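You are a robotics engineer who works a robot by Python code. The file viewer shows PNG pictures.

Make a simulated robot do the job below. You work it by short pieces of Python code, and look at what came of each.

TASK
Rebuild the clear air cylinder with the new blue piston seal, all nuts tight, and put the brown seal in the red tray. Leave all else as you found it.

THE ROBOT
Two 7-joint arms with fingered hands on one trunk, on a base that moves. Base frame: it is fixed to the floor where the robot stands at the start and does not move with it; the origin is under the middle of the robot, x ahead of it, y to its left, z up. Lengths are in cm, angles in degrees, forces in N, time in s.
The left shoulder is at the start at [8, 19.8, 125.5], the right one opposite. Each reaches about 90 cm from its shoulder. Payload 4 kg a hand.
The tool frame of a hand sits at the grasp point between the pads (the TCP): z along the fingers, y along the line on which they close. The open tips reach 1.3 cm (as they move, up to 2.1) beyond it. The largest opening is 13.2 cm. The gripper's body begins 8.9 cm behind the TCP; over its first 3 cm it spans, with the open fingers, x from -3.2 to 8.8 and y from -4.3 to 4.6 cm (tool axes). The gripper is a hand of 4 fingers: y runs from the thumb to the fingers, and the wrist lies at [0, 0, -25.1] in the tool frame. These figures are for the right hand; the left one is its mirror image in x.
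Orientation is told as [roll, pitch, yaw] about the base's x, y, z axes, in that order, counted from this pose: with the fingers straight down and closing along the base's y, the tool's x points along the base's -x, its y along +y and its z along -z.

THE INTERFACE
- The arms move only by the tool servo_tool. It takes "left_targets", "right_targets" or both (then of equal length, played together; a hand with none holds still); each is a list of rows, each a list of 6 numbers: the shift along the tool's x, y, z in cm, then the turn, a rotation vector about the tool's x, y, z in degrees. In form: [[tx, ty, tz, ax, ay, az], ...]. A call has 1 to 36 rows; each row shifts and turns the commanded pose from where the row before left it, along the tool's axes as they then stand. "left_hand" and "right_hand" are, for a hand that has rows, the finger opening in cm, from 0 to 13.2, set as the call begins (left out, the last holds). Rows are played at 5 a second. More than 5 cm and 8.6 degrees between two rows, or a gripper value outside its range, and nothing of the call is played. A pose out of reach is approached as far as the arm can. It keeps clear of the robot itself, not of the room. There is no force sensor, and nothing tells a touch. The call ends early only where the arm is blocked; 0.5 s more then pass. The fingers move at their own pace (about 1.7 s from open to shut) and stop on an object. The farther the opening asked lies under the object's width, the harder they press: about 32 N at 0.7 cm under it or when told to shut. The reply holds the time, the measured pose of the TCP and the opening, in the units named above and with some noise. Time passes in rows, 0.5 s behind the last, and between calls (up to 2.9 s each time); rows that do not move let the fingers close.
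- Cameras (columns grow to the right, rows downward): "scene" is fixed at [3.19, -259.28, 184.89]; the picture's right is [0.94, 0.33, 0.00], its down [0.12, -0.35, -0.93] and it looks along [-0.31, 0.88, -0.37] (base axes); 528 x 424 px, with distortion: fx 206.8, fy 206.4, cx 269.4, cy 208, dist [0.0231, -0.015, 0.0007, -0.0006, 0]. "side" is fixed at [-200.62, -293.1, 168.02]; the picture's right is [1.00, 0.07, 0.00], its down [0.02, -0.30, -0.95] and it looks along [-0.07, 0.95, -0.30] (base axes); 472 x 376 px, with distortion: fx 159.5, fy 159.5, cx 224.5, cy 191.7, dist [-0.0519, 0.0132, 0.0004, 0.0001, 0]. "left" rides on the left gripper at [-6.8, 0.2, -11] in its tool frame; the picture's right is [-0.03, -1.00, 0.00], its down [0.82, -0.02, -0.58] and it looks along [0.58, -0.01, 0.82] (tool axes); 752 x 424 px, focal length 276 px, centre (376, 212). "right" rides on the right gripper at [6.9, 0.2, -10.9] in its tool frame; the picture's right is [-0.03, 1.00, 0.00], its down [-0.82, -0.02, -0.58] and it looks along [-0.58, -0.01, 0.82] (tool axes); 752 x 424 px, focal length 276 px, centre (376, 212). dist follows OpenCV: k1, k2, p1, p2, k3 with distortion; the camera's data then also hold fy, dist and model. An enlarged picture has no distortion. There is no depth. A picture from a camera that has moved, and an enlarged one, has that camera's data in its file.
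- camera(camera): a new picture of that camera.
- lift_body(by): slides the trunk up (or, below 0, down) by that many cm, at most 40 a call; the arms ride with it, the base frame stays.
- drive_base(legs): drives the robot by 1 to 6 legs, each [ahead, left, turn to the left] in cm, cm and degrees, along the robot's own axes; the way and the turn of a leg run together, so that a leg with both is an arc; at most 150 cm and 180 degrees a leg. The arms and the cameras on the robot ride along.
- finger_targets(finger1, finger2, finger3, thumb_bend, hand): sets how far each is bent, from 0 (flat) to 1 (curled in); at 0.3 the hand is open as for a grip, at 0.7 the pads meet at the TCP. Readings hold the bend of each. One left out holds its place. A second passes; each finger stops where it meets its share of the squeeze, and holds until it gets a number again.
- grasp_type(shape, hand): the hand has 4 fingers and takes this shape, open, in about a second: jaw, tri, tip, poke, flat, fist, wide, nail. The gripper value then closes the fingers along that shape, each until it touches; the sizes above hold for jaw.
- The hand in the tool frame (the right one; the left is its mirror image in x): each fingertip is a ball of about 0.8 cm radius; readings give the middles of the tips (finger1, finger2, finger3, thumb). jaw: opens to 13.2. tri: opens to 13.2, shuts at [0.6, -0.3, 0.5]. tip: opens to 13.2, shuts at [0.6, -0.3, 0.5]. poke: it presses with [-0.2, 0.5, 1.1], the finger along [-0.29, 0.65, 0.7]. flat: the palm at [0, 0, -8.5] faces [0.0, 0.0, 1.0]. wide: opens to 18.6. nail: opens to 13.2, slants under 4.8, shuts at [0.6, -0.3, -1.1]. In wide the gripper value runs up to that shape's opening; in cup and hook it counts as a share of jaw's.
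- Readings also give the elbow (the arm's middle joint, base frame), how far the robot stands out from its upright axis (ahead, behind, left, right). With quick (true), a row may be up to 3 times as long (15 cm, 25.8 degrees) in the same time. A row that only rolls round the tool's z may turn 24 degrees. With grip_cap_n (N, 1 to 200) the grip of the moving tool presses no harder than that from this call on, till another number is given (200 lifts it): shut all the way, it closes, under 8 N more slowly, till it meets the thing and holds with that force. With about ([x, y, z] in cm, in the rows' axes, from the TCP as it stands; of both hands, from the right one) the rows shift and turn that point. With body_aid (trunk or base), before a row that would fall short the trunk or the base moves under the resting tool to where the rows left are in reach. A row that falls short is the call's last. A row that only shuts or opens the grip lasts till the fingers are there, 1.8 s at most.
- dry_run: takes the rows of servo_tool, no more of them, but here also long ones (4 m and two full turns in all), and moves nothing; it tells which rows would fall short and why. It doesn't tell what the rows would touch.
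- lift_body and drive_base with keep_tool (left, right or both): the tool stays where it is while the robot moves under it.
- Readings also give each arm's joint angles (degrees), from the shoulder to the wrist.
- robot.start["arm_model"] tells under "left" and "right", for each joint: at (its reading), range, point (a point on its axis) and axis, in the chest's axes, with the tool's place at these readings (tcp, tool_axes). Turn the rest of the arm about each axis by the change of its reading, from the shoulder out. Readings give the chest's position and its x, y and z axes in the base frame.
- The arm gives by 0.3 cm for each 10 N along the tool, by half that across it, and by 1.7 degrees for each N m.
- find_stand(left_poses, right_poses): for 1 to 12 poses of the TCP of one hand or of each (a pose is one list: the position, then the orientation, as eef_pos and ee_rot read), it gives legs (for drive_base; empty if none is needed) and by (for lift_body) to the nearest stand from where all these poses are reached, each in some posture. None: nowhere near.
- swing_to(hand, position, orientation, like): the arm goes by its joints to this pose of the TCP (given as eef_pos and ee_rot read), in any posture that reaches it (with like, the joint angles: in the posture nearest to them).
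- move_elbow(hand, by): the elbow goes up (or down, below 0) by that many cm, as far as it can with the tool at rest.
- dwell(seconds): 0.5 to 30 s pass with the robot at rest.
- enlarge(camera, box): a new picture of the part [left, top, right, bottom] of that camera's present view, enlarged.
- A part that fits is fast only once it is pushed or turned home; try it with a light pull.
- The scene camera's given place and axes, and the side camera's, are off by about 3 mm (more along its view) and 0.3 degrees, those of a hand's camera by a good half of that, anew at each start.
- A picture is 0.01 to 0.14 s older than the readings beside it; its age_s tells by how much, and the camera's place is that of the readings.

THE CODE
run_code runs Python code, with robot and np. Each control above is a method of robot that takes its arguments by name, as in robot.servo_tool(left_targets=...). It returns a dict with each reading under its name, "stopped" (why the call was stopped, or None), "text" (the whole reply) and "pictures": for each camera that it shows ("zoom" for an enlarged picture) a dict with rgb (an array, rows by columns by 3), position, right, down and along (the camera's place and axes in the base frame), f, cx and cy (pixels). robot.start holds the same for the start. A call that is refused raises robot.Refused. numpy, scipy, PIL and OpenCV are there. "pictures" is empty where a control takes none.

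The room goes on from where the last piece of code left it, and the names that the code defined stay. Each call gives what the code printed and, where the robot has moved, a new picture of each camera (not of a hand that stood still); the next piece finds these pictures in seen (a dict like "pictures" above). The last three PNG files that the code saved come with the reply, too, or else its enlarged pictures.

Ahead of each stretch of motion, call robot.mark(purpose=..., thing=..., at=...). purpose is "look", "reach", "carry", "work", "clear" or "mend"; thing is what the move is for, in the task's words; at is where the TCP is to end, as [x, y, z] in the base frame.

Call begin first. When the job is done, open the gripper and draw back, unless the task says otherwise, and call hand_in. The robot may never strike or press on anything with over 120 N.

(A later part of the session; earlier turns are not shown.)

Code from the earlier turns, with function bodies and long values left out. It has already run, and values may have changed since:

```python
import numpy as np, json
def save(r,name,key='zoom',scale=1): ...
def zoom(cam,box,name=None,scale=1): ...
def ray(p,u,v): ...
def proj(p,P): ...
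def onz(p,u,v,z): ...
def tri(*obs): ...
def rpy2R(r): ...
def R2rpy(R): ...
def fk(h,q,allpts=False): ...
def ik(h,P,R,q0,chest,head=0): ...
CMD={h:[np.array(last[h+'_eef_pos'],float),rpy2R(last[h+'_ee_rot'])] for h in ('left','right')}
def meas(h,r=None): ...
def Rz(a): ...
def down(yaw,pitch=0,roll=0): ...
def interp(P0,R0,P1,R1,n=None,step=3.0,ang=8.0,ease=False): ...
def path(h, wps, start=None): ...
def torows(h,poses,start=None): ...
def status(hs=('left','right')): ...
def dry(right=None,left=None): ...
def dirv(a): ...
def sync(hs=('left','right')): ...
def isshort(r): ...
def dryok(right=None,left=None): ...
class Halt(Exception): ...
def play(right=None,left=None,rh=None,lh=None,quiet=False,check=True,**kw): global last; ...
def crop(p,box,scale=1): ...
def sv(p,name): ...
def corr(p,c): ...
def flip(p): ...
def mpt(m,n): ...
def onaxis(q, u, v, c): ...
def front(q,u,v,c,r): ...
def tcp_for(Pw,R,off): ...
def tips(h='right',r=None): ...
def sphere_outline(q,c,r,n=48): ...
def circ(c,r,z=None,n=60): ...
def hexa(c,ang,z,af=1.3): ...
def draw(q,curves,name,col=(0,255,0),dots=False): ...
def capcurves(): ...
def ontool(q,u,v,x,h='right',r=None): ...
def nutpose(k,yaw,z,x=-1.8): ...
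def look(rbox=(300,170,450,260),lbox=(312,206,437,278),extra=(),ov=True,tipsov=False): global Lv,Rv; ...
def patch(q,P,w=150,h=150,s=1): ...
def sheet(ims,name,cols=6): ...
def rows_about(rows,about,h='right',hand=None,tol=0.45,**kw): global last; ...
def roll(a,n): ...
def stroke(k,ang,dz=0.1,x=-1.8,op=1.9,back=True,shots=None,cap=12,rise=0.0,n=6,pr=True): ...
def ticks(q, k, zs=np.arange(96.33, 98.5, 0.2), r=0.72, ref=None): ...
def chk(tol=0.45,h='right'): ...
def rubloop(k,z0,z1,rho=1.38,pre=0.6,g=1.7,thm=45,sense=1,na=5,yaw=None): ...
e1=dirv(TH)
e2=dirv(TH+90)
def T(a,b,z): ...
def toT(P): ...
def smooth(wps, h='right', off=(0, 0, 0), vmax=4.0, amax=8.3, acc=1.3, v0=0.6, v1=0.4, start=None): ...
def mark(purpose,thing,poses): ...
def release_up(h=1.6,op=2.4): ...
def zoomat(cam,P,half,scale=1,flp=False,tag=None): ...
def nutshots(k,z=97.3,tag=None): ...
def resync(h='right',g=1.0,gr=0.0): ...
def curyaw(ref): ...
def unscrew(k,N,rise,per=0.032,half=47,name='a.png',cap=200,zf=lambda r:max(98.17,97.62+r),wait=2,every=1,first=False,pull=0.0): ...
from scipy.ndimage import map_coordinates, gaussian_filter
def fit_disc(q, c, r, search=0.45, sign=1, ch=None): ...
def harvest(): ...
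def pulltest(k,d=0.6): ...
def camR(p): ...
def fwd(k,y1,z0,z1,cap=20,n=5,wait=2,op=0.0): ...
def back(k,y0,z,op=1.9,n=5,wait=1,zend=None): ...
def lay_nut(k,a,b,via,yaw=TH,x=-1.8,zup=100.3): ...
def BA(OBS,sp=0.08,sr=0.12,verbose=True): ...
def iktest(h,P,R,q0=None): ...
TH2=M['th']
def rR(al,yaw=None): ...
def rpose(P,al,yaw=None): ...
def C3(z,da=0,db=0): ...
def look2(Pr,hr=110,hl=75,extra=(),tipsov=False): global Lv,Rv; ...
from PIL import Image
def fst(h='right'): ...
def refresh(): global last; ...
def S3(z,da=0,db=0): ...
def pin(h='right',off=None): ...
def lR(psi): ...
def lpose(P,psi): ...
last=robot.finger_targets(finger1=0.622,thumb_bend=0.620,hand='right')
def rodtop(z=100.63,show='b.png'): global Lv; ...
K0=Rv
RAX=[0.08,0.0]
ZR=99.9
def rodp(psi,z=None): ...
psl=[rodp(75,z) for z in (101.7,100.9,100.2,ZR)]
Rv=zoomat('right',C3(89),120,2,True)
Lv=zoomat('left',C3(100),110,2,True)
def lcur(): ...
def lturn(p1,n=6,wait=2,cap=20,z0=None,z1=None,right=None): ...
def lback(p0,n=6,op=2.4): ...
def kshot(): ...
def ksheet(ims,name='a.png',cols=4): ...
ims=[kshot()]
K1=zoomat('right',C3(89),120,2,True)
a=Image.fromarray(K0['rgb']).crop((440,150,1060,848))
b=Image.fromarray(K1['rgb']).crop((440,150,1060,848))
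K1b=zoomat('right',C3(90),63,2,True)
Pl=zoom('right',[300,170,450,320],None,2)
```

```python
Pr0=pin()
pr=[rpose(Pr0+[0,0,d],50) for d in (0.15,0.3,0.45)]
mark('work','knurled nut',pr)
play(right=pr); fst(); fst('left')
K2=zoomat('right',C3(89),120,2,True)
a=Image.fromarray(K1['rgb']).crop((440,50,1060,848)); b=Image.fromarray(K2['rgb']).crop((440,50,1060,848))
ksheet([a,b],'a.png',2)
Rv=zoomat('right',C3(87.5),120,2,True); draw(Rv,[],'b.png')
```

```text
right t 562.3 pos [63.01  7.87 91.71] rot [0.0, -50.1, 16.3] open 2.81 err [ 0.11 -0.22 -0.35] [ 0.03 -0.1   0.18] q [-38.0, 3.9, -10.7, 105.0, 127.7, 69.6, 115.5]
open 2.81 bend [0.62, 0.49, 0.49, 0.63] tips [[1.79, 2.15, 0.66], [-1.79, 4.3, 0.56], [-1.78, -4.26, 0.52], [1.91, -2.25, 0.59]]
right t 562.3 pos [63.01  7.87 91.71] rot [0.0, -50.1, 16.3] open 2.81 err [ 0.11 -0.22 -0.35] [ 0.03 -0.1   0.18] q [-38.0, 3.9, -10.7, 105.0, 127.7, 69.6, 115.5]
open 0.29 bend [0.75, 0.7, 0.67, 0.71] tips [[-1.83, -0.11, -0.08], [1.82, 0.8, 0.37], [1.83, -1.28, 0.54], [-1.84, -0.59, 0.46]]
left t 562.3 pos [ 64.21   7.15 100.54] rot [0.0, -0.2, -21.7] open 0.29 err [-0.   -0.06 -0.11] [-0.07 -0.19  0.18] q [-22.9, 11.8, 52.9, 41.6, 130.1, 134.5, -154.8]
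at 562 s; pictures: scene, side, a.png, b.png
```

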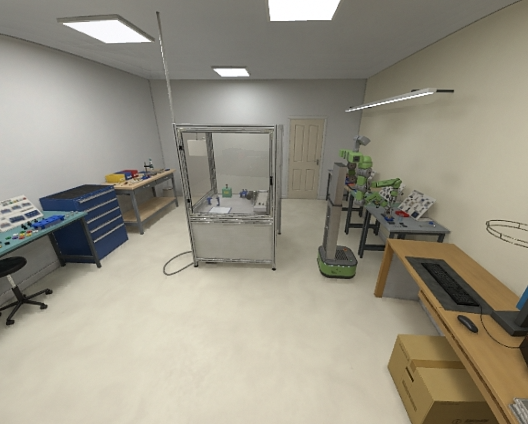

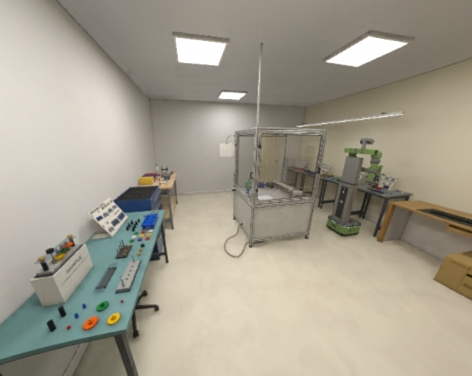

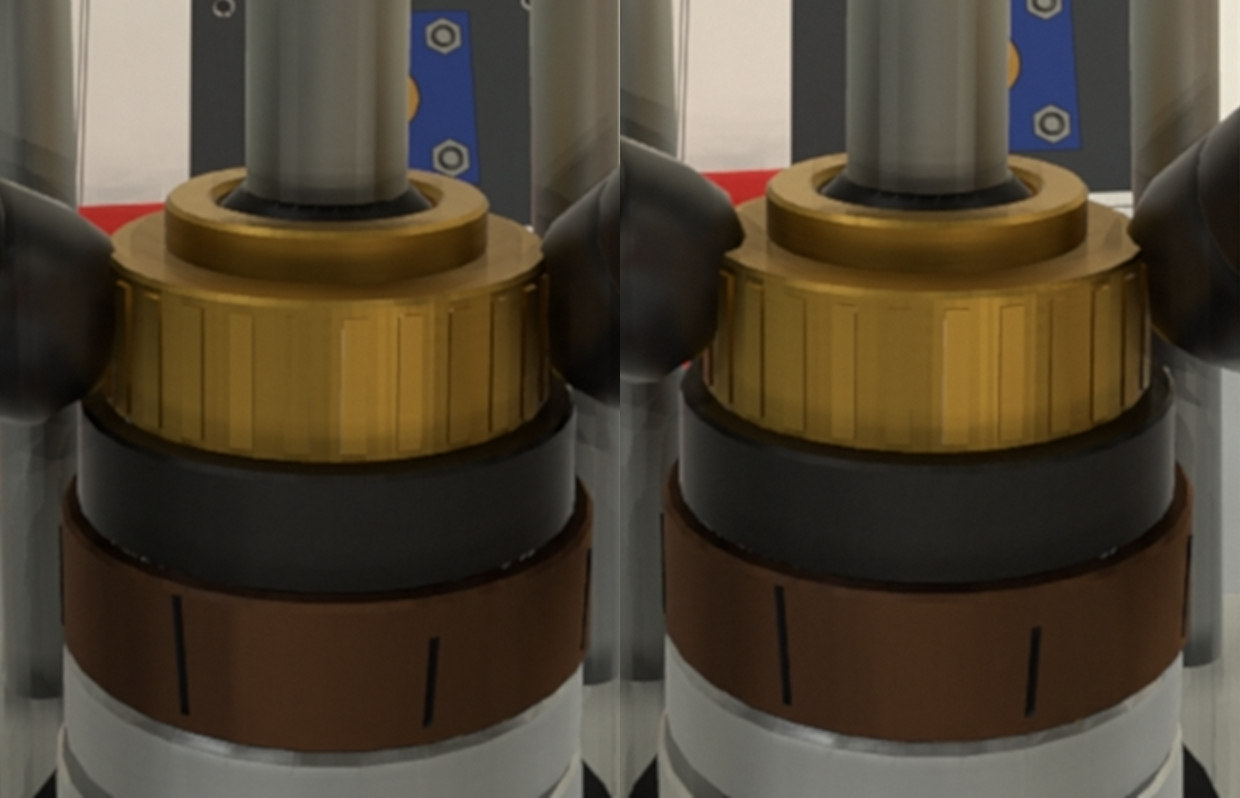

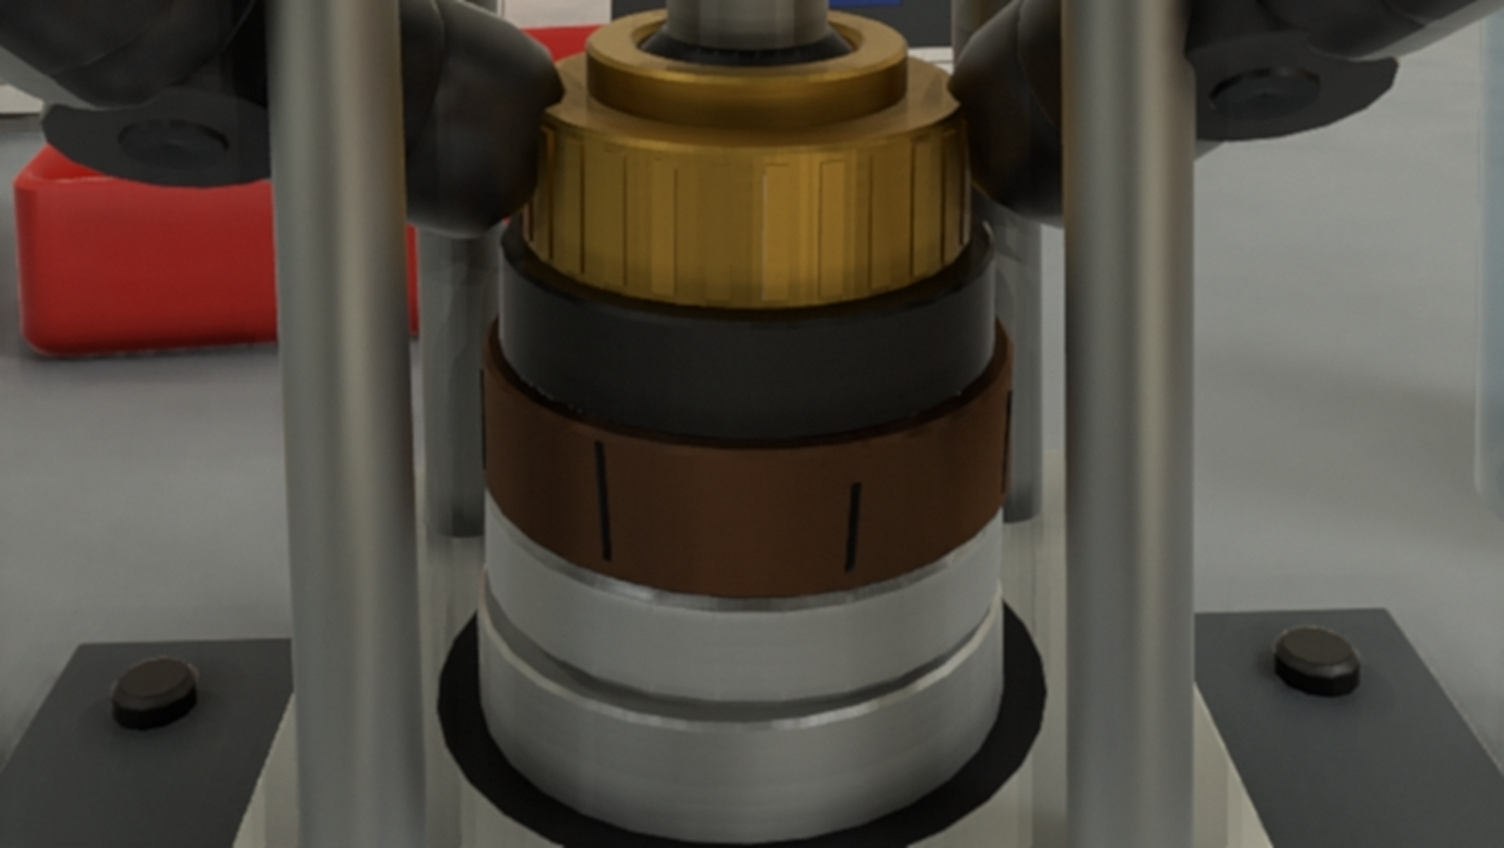

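```python
big=[im.resize((800,808),Image.LANCZOS).crop((40,60,780,808)) for im in ims]
ksheet(big[:3],'a.png',3); ksheet(big[3:],'b.png',3)
for i,im in enumerate(ims):
    g=np.asarray(im).astype(float); yel=(g[...,0]-g[...,2])
    # nut outline from the boss (yellow run) and the knurl profile on a row through the front
    rows=[r for r in range(40,130) if (yel[r,60:380]>45).sum()>0]
    r0=rows[0]+32; xs=np.where(yel[r0,60:380]>40)[0]+60; c=(xs.min()+xs.max())/2
    r1=rows[0]+128
    pr_=g[r1-12:r1+12,:,0].mean(0); x=np.arange(400)-c; m=abs(x)<105
    th=np.interp(x[m]/136,[np.sin(t)*0.992/(1-.13*np.cos(t)) for t in np.radians(np.arange(-80,81))],np.arange(-80,81))
    d=pr_-gaussian_filter(pr_,5); dk=np.minimum(d[m],0)
    mins=[round(float(th[j]),1) for j in range(2,len(th)-2) if dk[j]<-3 and dk[j]==dk[j-2:j+3].min()]
    print(i+1,rows[0],c,mins)
```

```text
1 45 190.5 [-37.5, -25.8, -20.4, -13.7, -0.9, 5.4, 12.1, 20.4, 28.4, 34.9]
2 46 190.0 [-42.6, -30.5, -25.2, -17.4, -4.4, 2.6, 8.5, 16.6, 24.3, 30.9]
3 40 198.0 [-40.4, -26.4, -12.7, 0.0, 5.2, 8.2, 21.8, 29.1, 35.2]
4 40 191.0 [-34.7, -21.8, -8.5, 4.4, 12.7, 26.4, 34.7, 40.9]
5 47 206.0 [-36.7, -23.9, -10.8, -4.1, 1.8, 7.0, 10.1, 23.9, 31.8, 37.7]
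6 46 191.5 [-35.4, -23.7, -17.6, -10.6, 2.4, 8.7, 24.1, 32.5, 39.0]
at 562 s; pictures: none, as the robot has not moved
```

View a.png

```text
The path a.png is not an absolute path, it should start with `/`. Maybe you meant /a.png?
```

```python
import os; print(os.getcwd())
big=[im.resize((800,808),Image.LANCZOS).crop((40,60,780,808)) for im in ims]
ksheet(big[0:2],'k1.png',2); ksheet(big[2:4],'k2.png',2); ksheet(big[4:6],'k3.png',2)
```

```text
/workdir/runs/start0
at 562 s; pictures: k1.png, k2.png, k3.png
```

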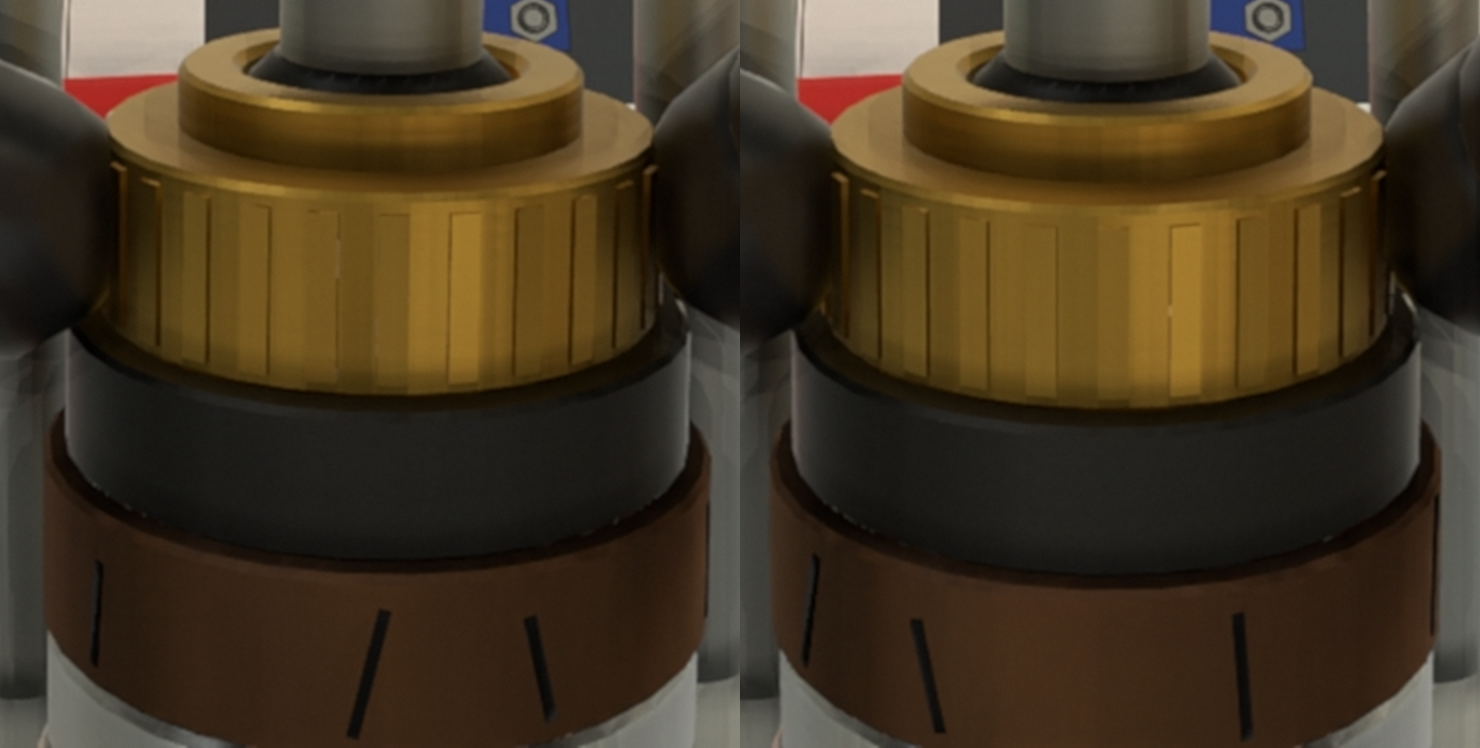

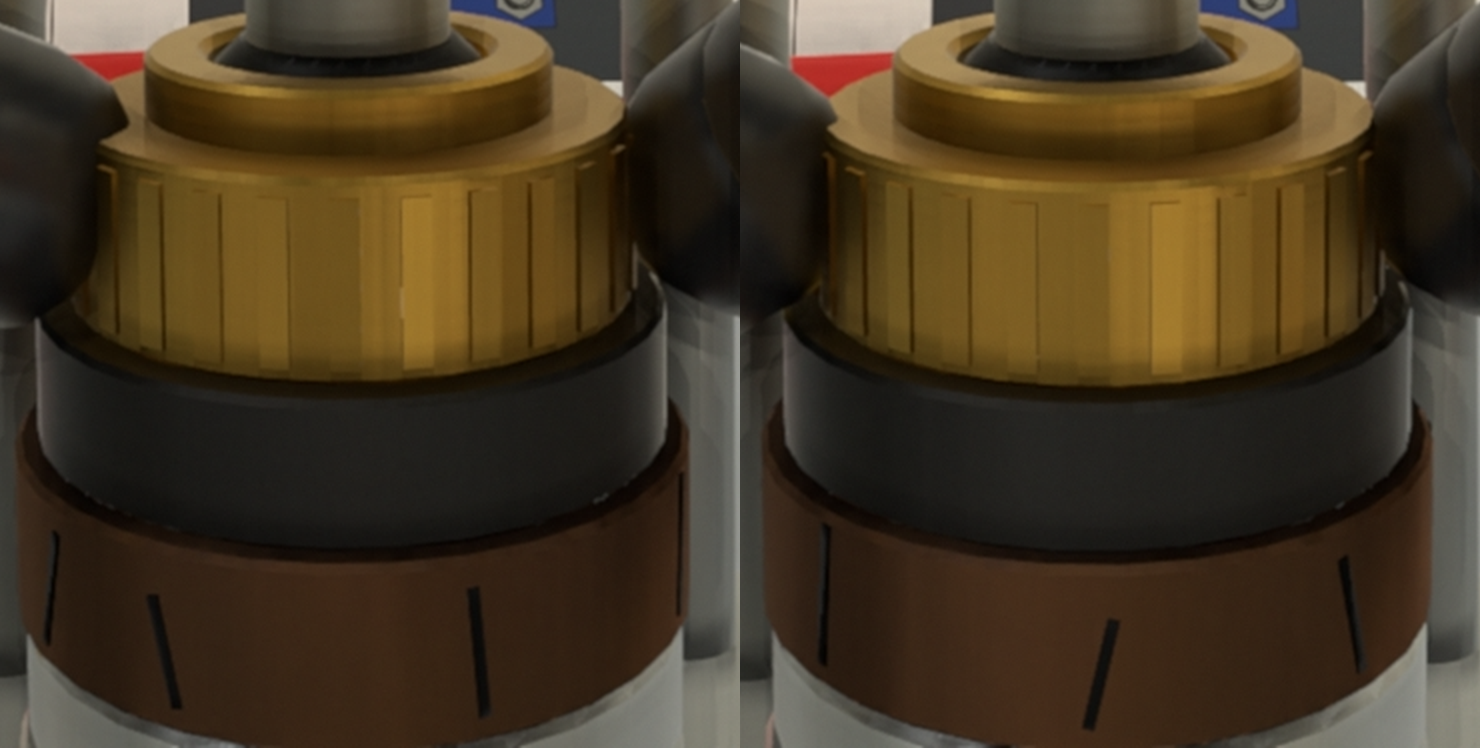

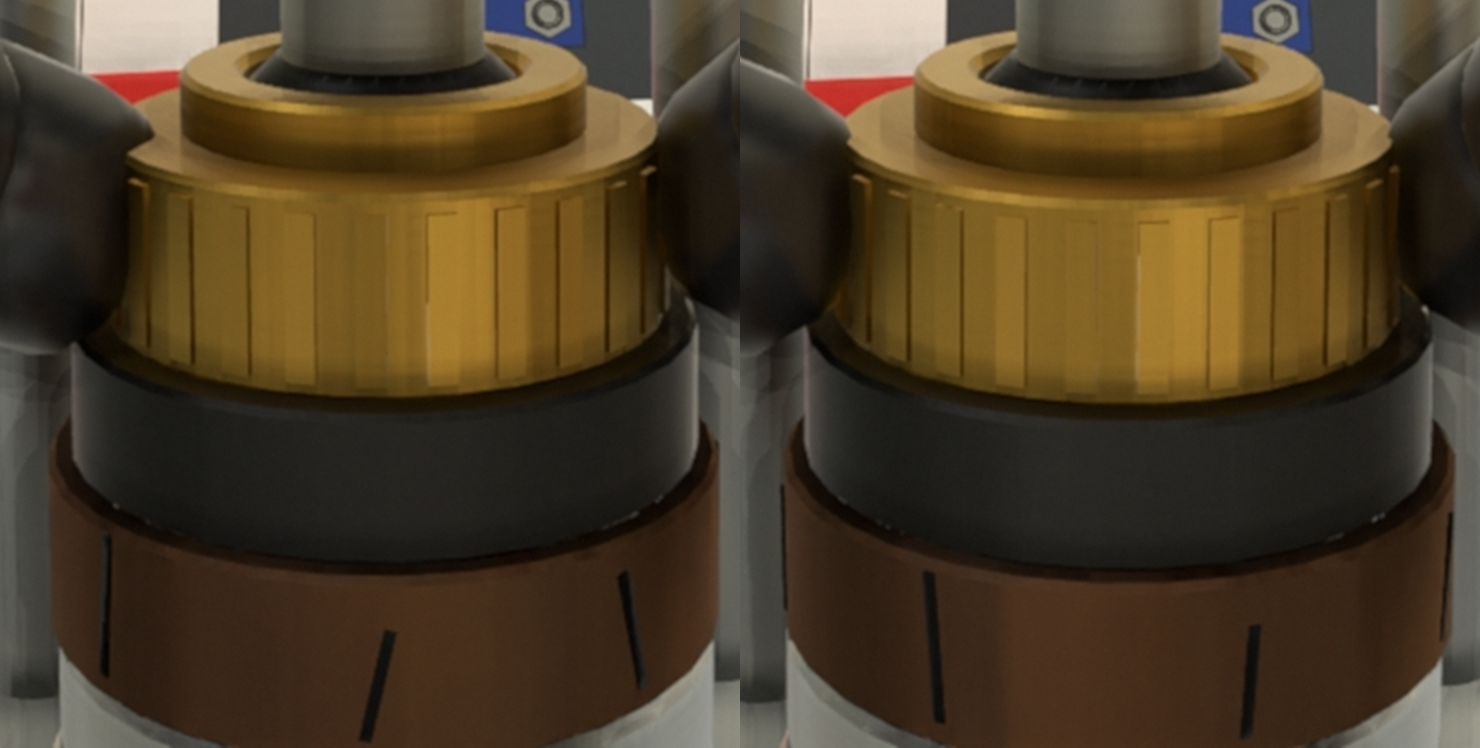

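```python
pr=[rpose(Pr0+[0,0,d],50) for d in (0.2,-0.05)]
mark('work','knurled nut',pr)
play(right=pr,quiet=True)
def kbig():
    q=zoomat('right',C3(88.7),95,2,True); return Image.fromarray(q['rgb']).crop((392,100,1132,848))
A=kbig(); fst()
play(left=[rodp(-41.2),rodp(-44.4)],quiet=True)
B=kbig(); fst(); fst('left')
ksheet([A,B],'a.png',2)
```

```text
open 2.75 bend [0.63, 0.49, 0.49, 0.63] tips [[1.75, 2.12, 0.41], [-1.79, 4.3, 0.56], [-1.78, -4.26, 0.52], [1.76, -2.06, 0.55]]
right t 562.9 pos [63.01  7.78 91.66] rot [0.0, -50.2, 16.4] open 2.75 err [ 0.11 -0.31  0.1 ] [ 0.06 -0.19  0.28] q [-38.0, 4.0, -10.8, 104.5, 127.7, 69.1, 116.0]
open 2.75 bend [0.62, 0.49, 0.49, 0.63] tips [[1.73, 2.05, 0.49], [-1.79, 4.3, 0.56], [-1.78, -4.26, 0.52], [1.81, -2.19, 0.5]]
right t 563.8 pos [62.99  7.76 91.61] rot [-0.2, -50.0, 16.3] open 2.75 err [ 0.09 -0.33  0.05] [-0.12 -0.04  0.03] q [-37.9, 4.0, -10.8, 104.5, 127.8, 69.2, 115.7]
open 0.29 bend [0.75, 0.7, 0.67, 0.71] tips [[-1.83, -0.11, -0.08], [1.82, 0.8, 0.37], [1.73, -1.3, 0.35], [-1.84, -0.59, 0.46]]
left t 563.8 pos [ 64.11   6.9  100.57] rot [0.0, -0.2, -28.1] open 0.29 err [-0.02 -0.13 -0.08] [-0.09 -0.18  0.18] q [-23.2, 11.5, 53.8, 40.6, 130.4, 133.9, -160.6]
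at 564 s; pictures: scene, left, side, a.png
```

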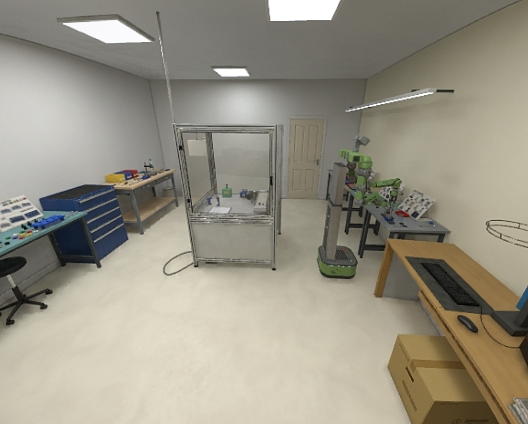

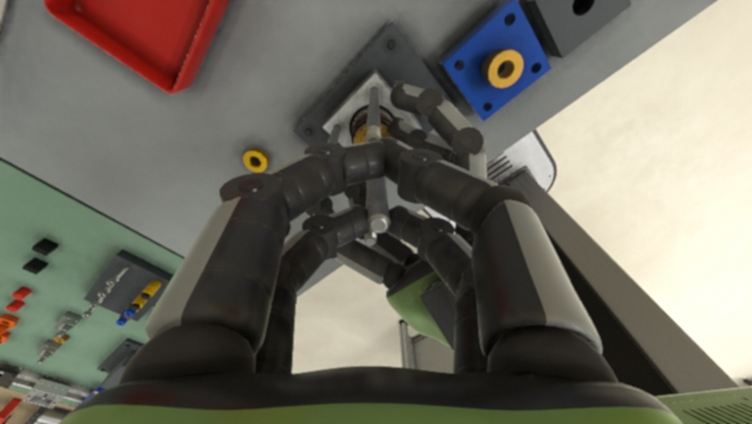

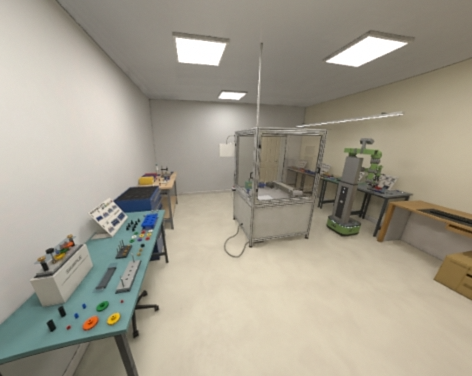

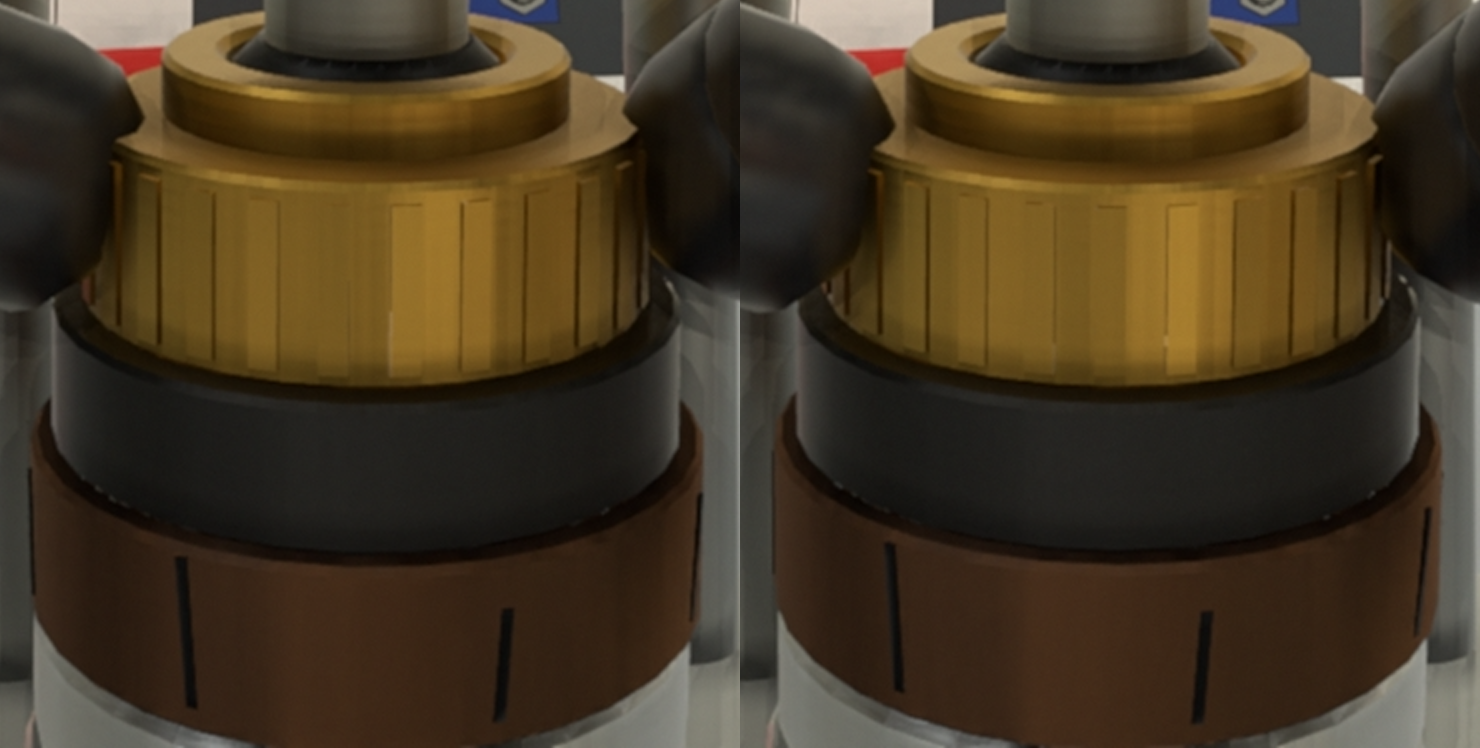

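```python
robot.mark(purpose='mend',thing='knurled nut',at=[round(float(v),2) for v in rodp(75)[0]])
p1=lcur(); pr=[rpose(Pr0+[0,0,-0.22]+0.08*e2,50)]
play(left=[tuple(CMD['left'])]+[rodp(y) for y in np.linspace(p1,75,7)[1:]],right=pr,lh=2.6,quick=True,quiet=True); resync('left',g=0.4)
print(rodtop(show=None))
play(left=[rodp(75)]*2,lh=0.0,grip_cap_n=200,quiet=True)
last=robot.finger_targets(finger1=0.665,thumb_bend=0.66,hand='right'); fst(); fst('left')
A=kbig()
robot.mark(purpose='work',thing='knurled nut',at=[round(float(v),2) for v in rodp(55.7)[0]])
play(left=[rodp(y) for y in (75,75,70,63,55.7)],quiet=True); fst(); fst('left')
B=kbig(); ksheet([A,B],'a.png',2)
Lv=zoomat('left',C3(100),110,2,True); draw(Lv,[np.array([C3(97),C3(100.63)])],'b.png')
```

```text
(array([-0.01,  0.27]), np.float64(0.95))
open 3.09 bend [0.55, 0.49, 0.49, 0.65] tips [[1.78, 3.14, 0.82], [-1.79, 4.3, 0.56], [-1.78, -4.26, 0.52], [1.89, -1.28, 0.38]]
right t 568.8 pos [63.34  7.41 91.48] rot [-0.4, -50.1, 17.0] open 3.09 err [ 0.46 -0.75  0.09] [-0.22 -0.17  0.57] q [-37.5, 3.9, -10.9, 104.4, 128.3, 68.4, 115.2]
open 0.19 bend [0.75, 0.75, 0.66, 0.7] tips [[-1.77, 0.02, -0.15], [1.81, -0.05, 0.01], [1.84, -1.35, 0.62], [-1.74, -1.1, 0.61]]
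left t 568.8 pos [ 62.57   9.44 100.63] rot [-0.2, -0.1, 91.1] open 0.19 err [ 0.06 -0.24 -0.02] [ 0.1  -0.2  -0.02] q [-20.2, 12.2, 39.9, 60.9, 120.1, 147.7, -54.5]
open 3.06 bend [0.56, 0.49, 0.49, 0.66] tips [[1.78, 2.99, 0.82], [-1.79, 4.3, 0.56], [-1.78, -4.26, 0.52], [1.84, -1.51, 0.52]]
right t 571.1 pos [63.11  7.58 91.48] rot [-0.4, -50.0, 17.3] open 3.06 err [ 0.23 -0.58  0.09] [-0.25 -0.07  0.87] q [-37.5, 4.0, -10.9, 104.3, 128.3, 68.5, 115.2]
open 0.21 bend [0.75, 0.75, 0.66, 0.7] tips [[-1.77, 0.02, -0.15], [1.8, -0.17, -0.1], [1.84, -1.35, 0.62], [-1.74, -1.1, 0.61]]
left t 571.1 pos [ 63.08   9.55 100.64] rot [0.2, -0.3, 71.9] open 0.21 err [-0.02 -0.04 -0.01] [0.35 0.1  0.08] q [-20.2, 12.9, 42.0, 56.4, 122.1, 144.9, -71.7]
at 572 s; pictures: scene, right, left, side, a.png, b.png
```

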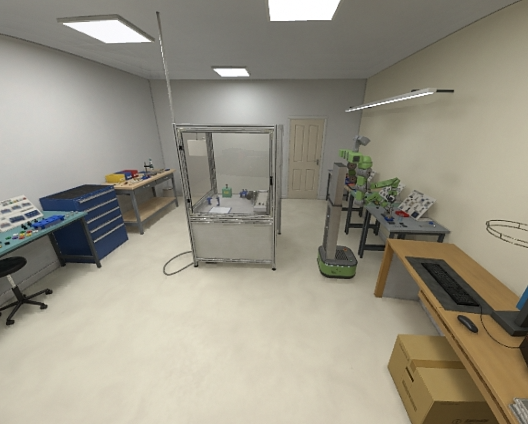

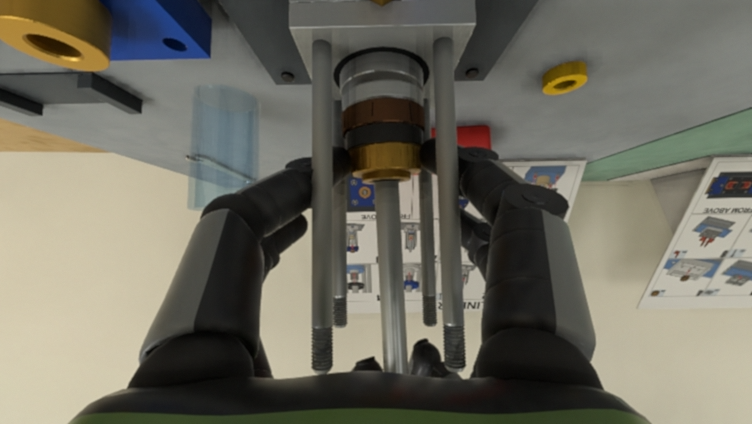

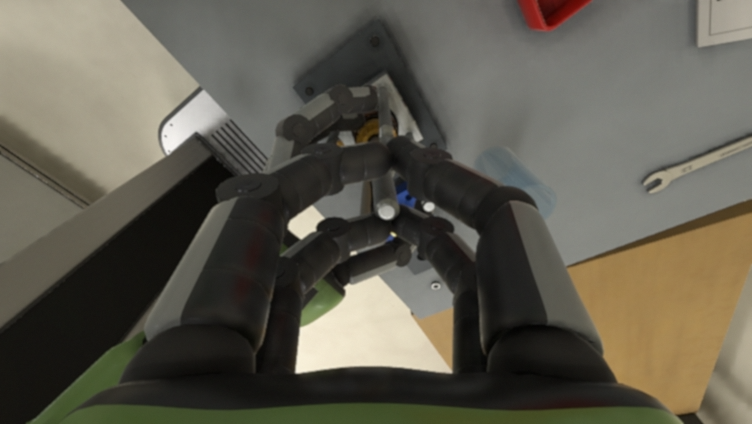

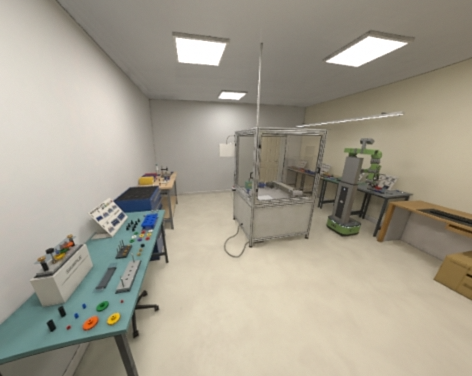

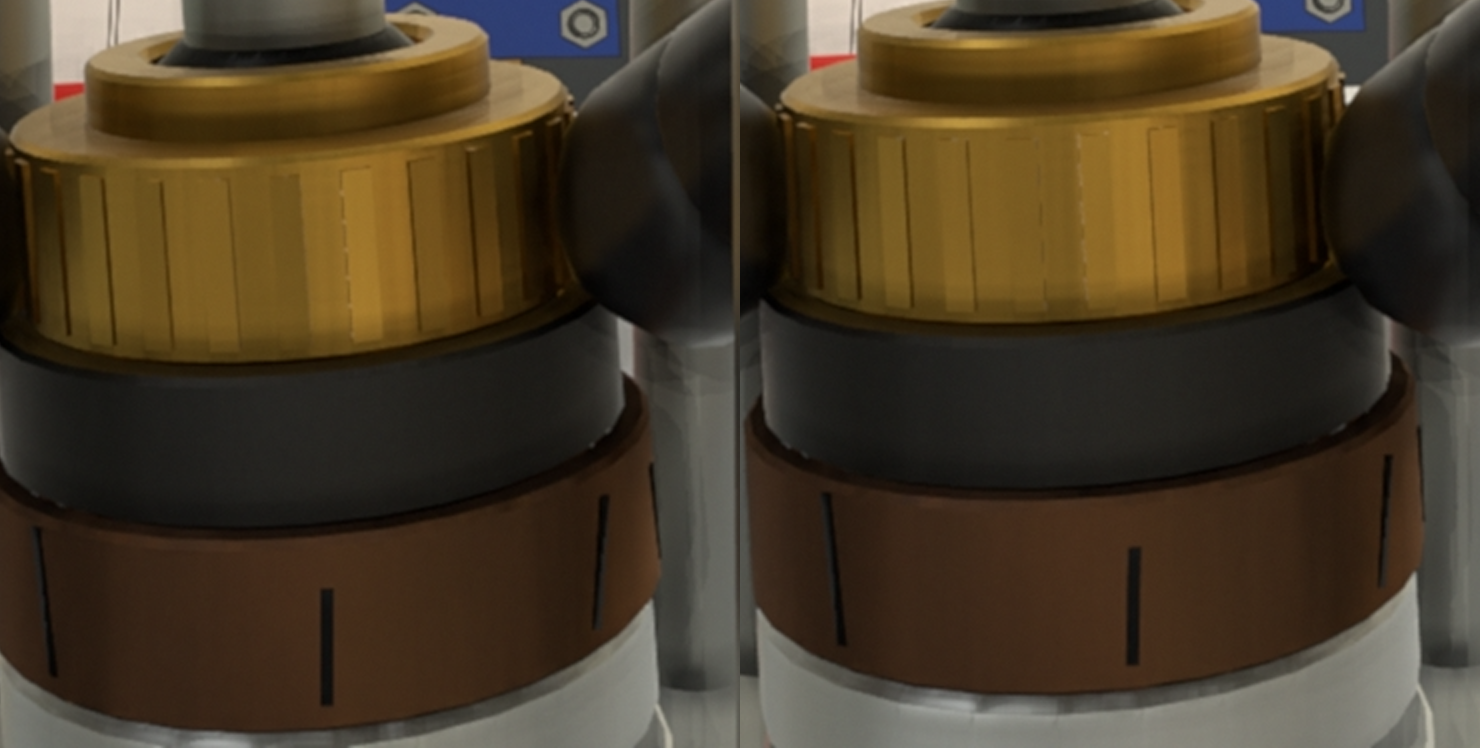

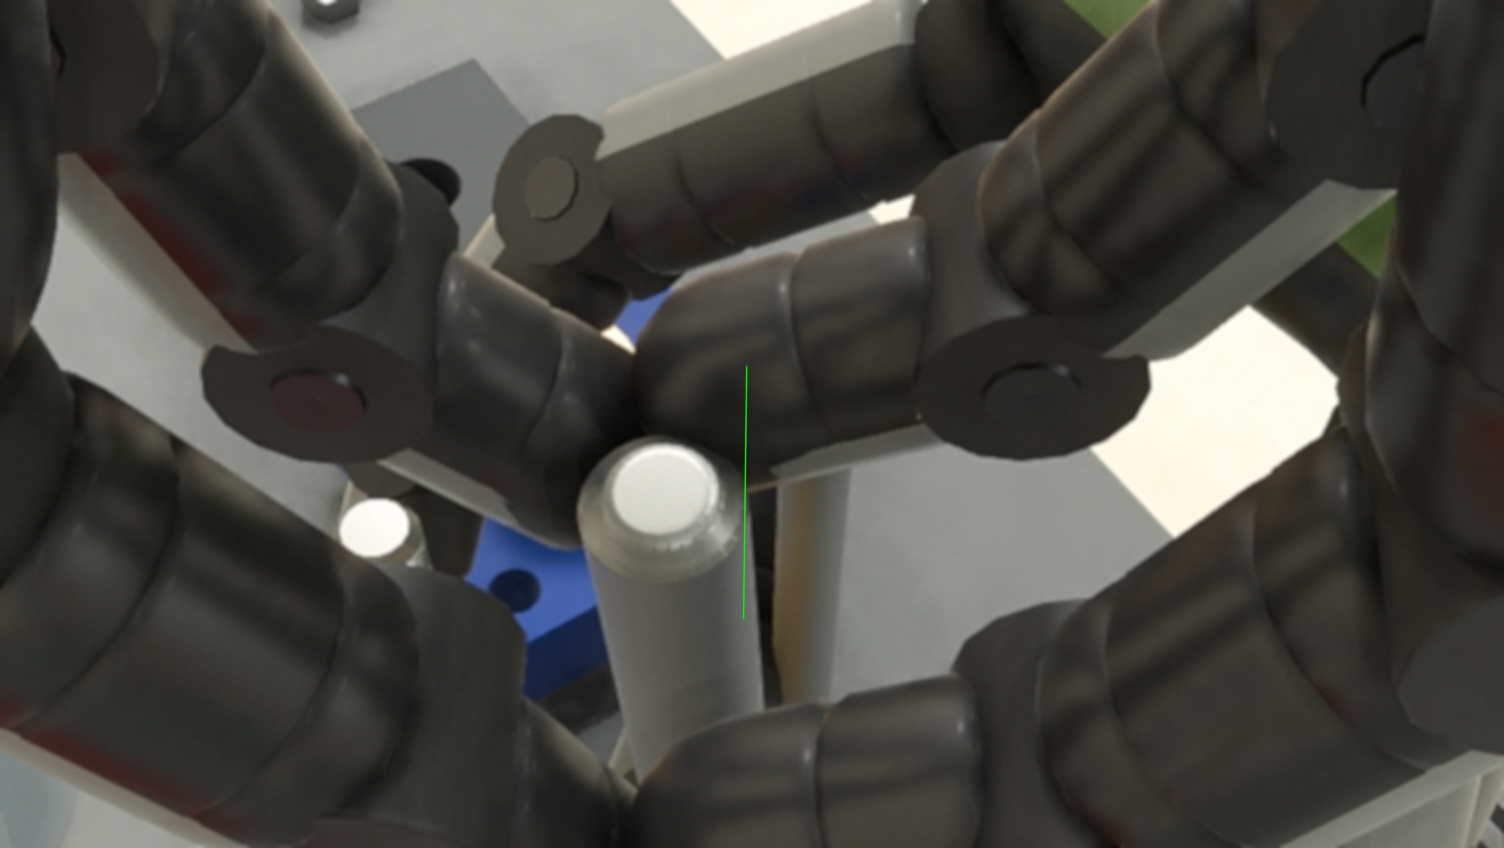

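```python
robot.mark(purpose='mend',thing='knurled nut',at=[round(float(v),2) for v in CMD['right'][0]])
play(left=[rodp(55.7)]*3+[rodp(y) for y in (62,69,75,75)],right=[tuple(CMD['right'])],lh=3.0,rh=5.8,quiet=True); fst(); fst('left')
print([toT(t).round(2) for t in tips()])
Rv=zoomat('right',C3(92),280,2,True); draw(Rv,[np.array([C3(86),C3(100.6)])],'a.png')
print(rodtop())
```

```text
open 5.79 bend [0.53, 0.53, 0.52, 0.52] tips [[1.78, 3.65, 0.54], [-1.81, 3.73, 0.6], [-1.73, -3.7, 0.43], [1.89, -3.67, 0.53]]
right t 574.9 pos [62.82  8.05 91.41] rot [0.0, -50.1, 16.1] open 5.79 err [-0.06 -0.11  0.02] [ 0.03 -0.1  -0.02] q [-38.5, 4.4, -10.9, 103.8, 127.1, 69.3, 117.0]
open 2.94 bend [0.61, 0.61, 0.61, 0.61] tips [[-1.87, 2.31, 0.49], [1.76, 2.25, 0.49], [1.82, -2.26, 0.57], [-1.78, -2.3, 0.5]]
left t 574.9 pos [ 62.42   9.53 100.68] rot [0.2, -0.1, 91.2] open 2.94 err [-0.09 -0.15  0.03] [0.1  0.2  0.08] q [-20.4, 12.5, 40.2, 60.1, 119.6, 148.1, -54.7]
[array([12.39, 38.42, 89.7 ]), array([14.74, 38.49, 92.41]), array([14.53, 31.06, 92.46]), array([12.29, 31.1 , 89.62])]
(array([0.05, 0.09]), np.float64(0.98))
at 575 s; pictures: scene, right, left, side, a.png, b.png
```

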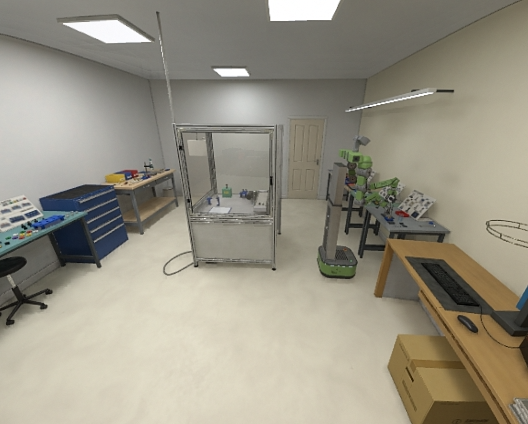

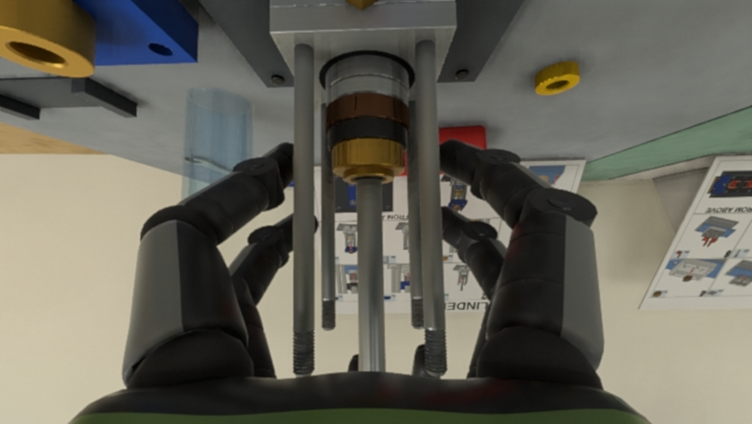

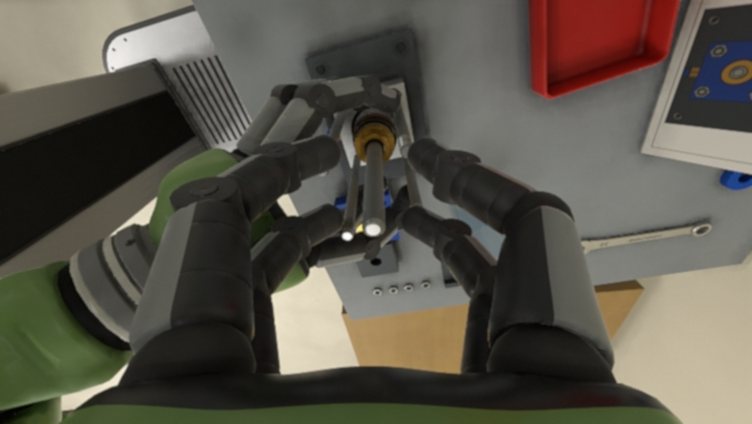

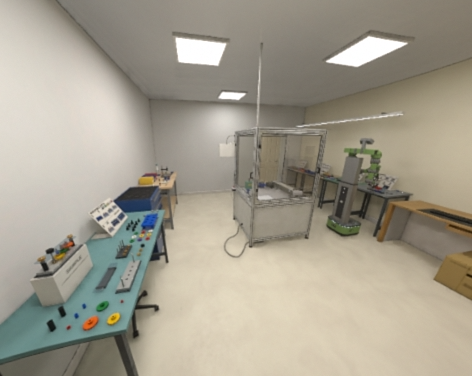

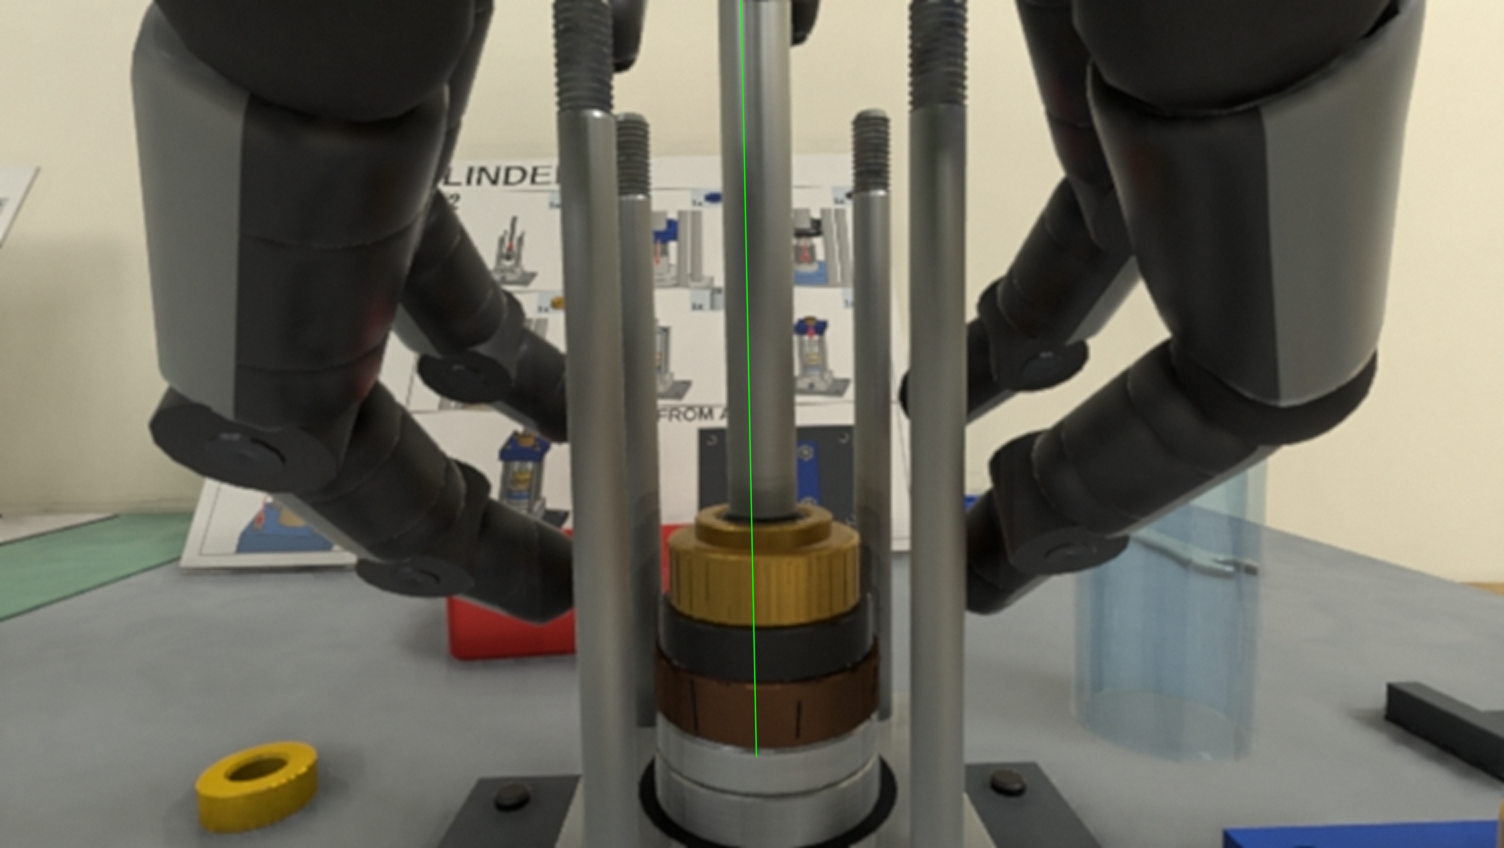

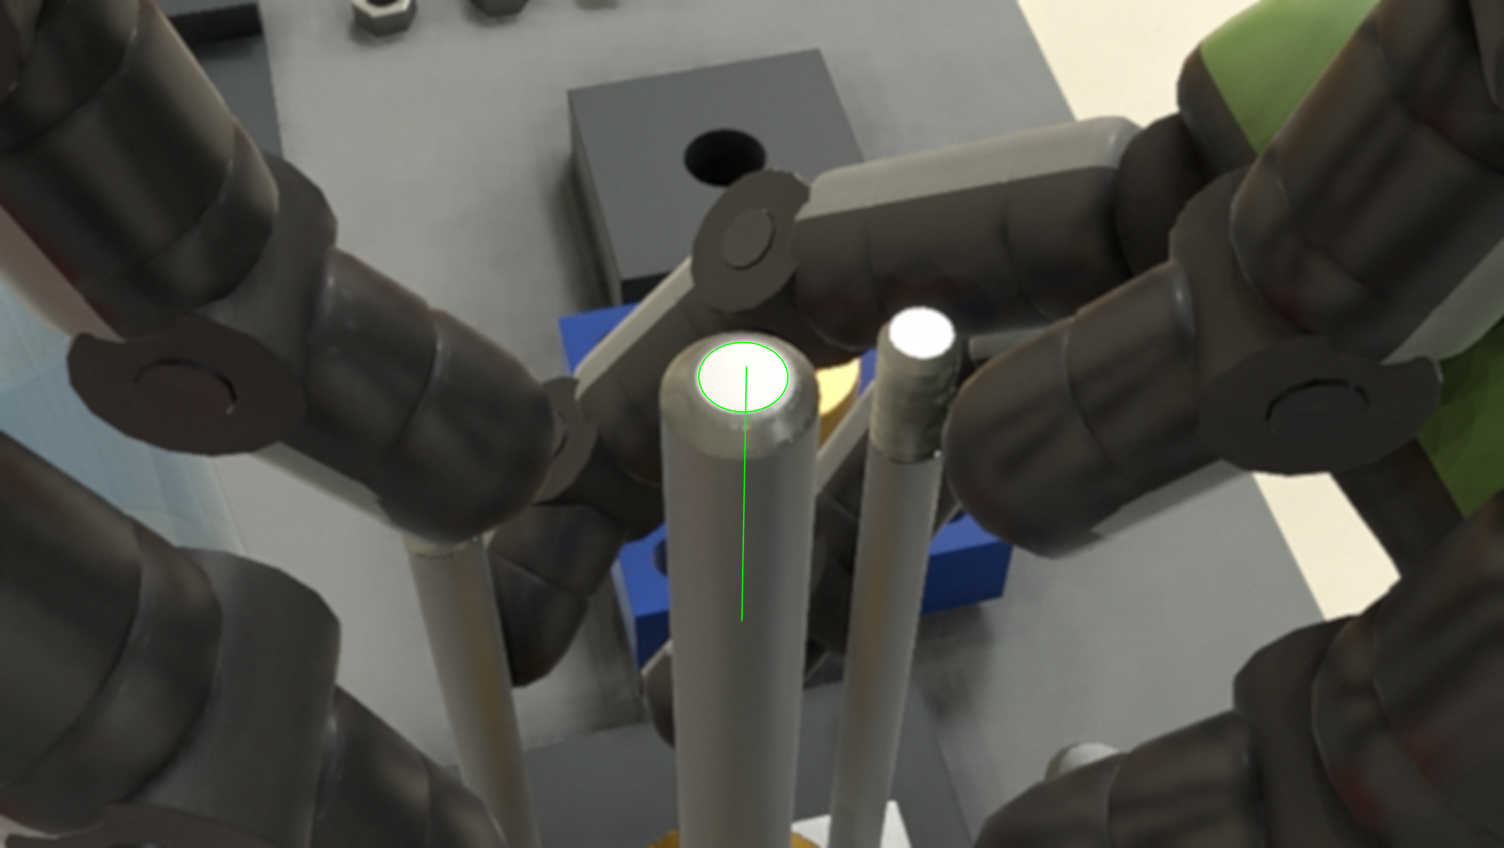

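```python
Pr0=pin()+0.27*e1-0.07*e2+[0,0,0.05]
pr=[rpose(Pr0,50)]
mark('reach','knurled nut',pr)
play(right=pr*6,rh=0.0,grip_cap_n=200,quiet=True); fst()
print(rodtop())
Rv=zoomat('right',C3(91),200,2,True); draw(Rv,[np.array([C3(86),C3(100.6)])],'a.png')
```

```text
open 3.67 bend [0.63, 0.55, 0.56, 0.61] tips [[1.86, 2.03, 0.42], [-1.77, 3.15, 0.51], [-1.83, -3.14, 0.52], [1.78, -2.18, 0.45]]
right t 576.6 pos [63.19  8.01 91.3 ] rot [-0.1, -50.0, 16.3] open 3.67 err [ 0.03 -0.16 -0.14] [-0.06 -0.02  0.1 ] q [-37.9, 4.5, -10.9, 103.6, 127.8, 68.6, 116.4]
(array([ 0.13, -0.18]), np.float64(0.98))
at 577 s; pictures: scene, right, side, b.png, a.png
```

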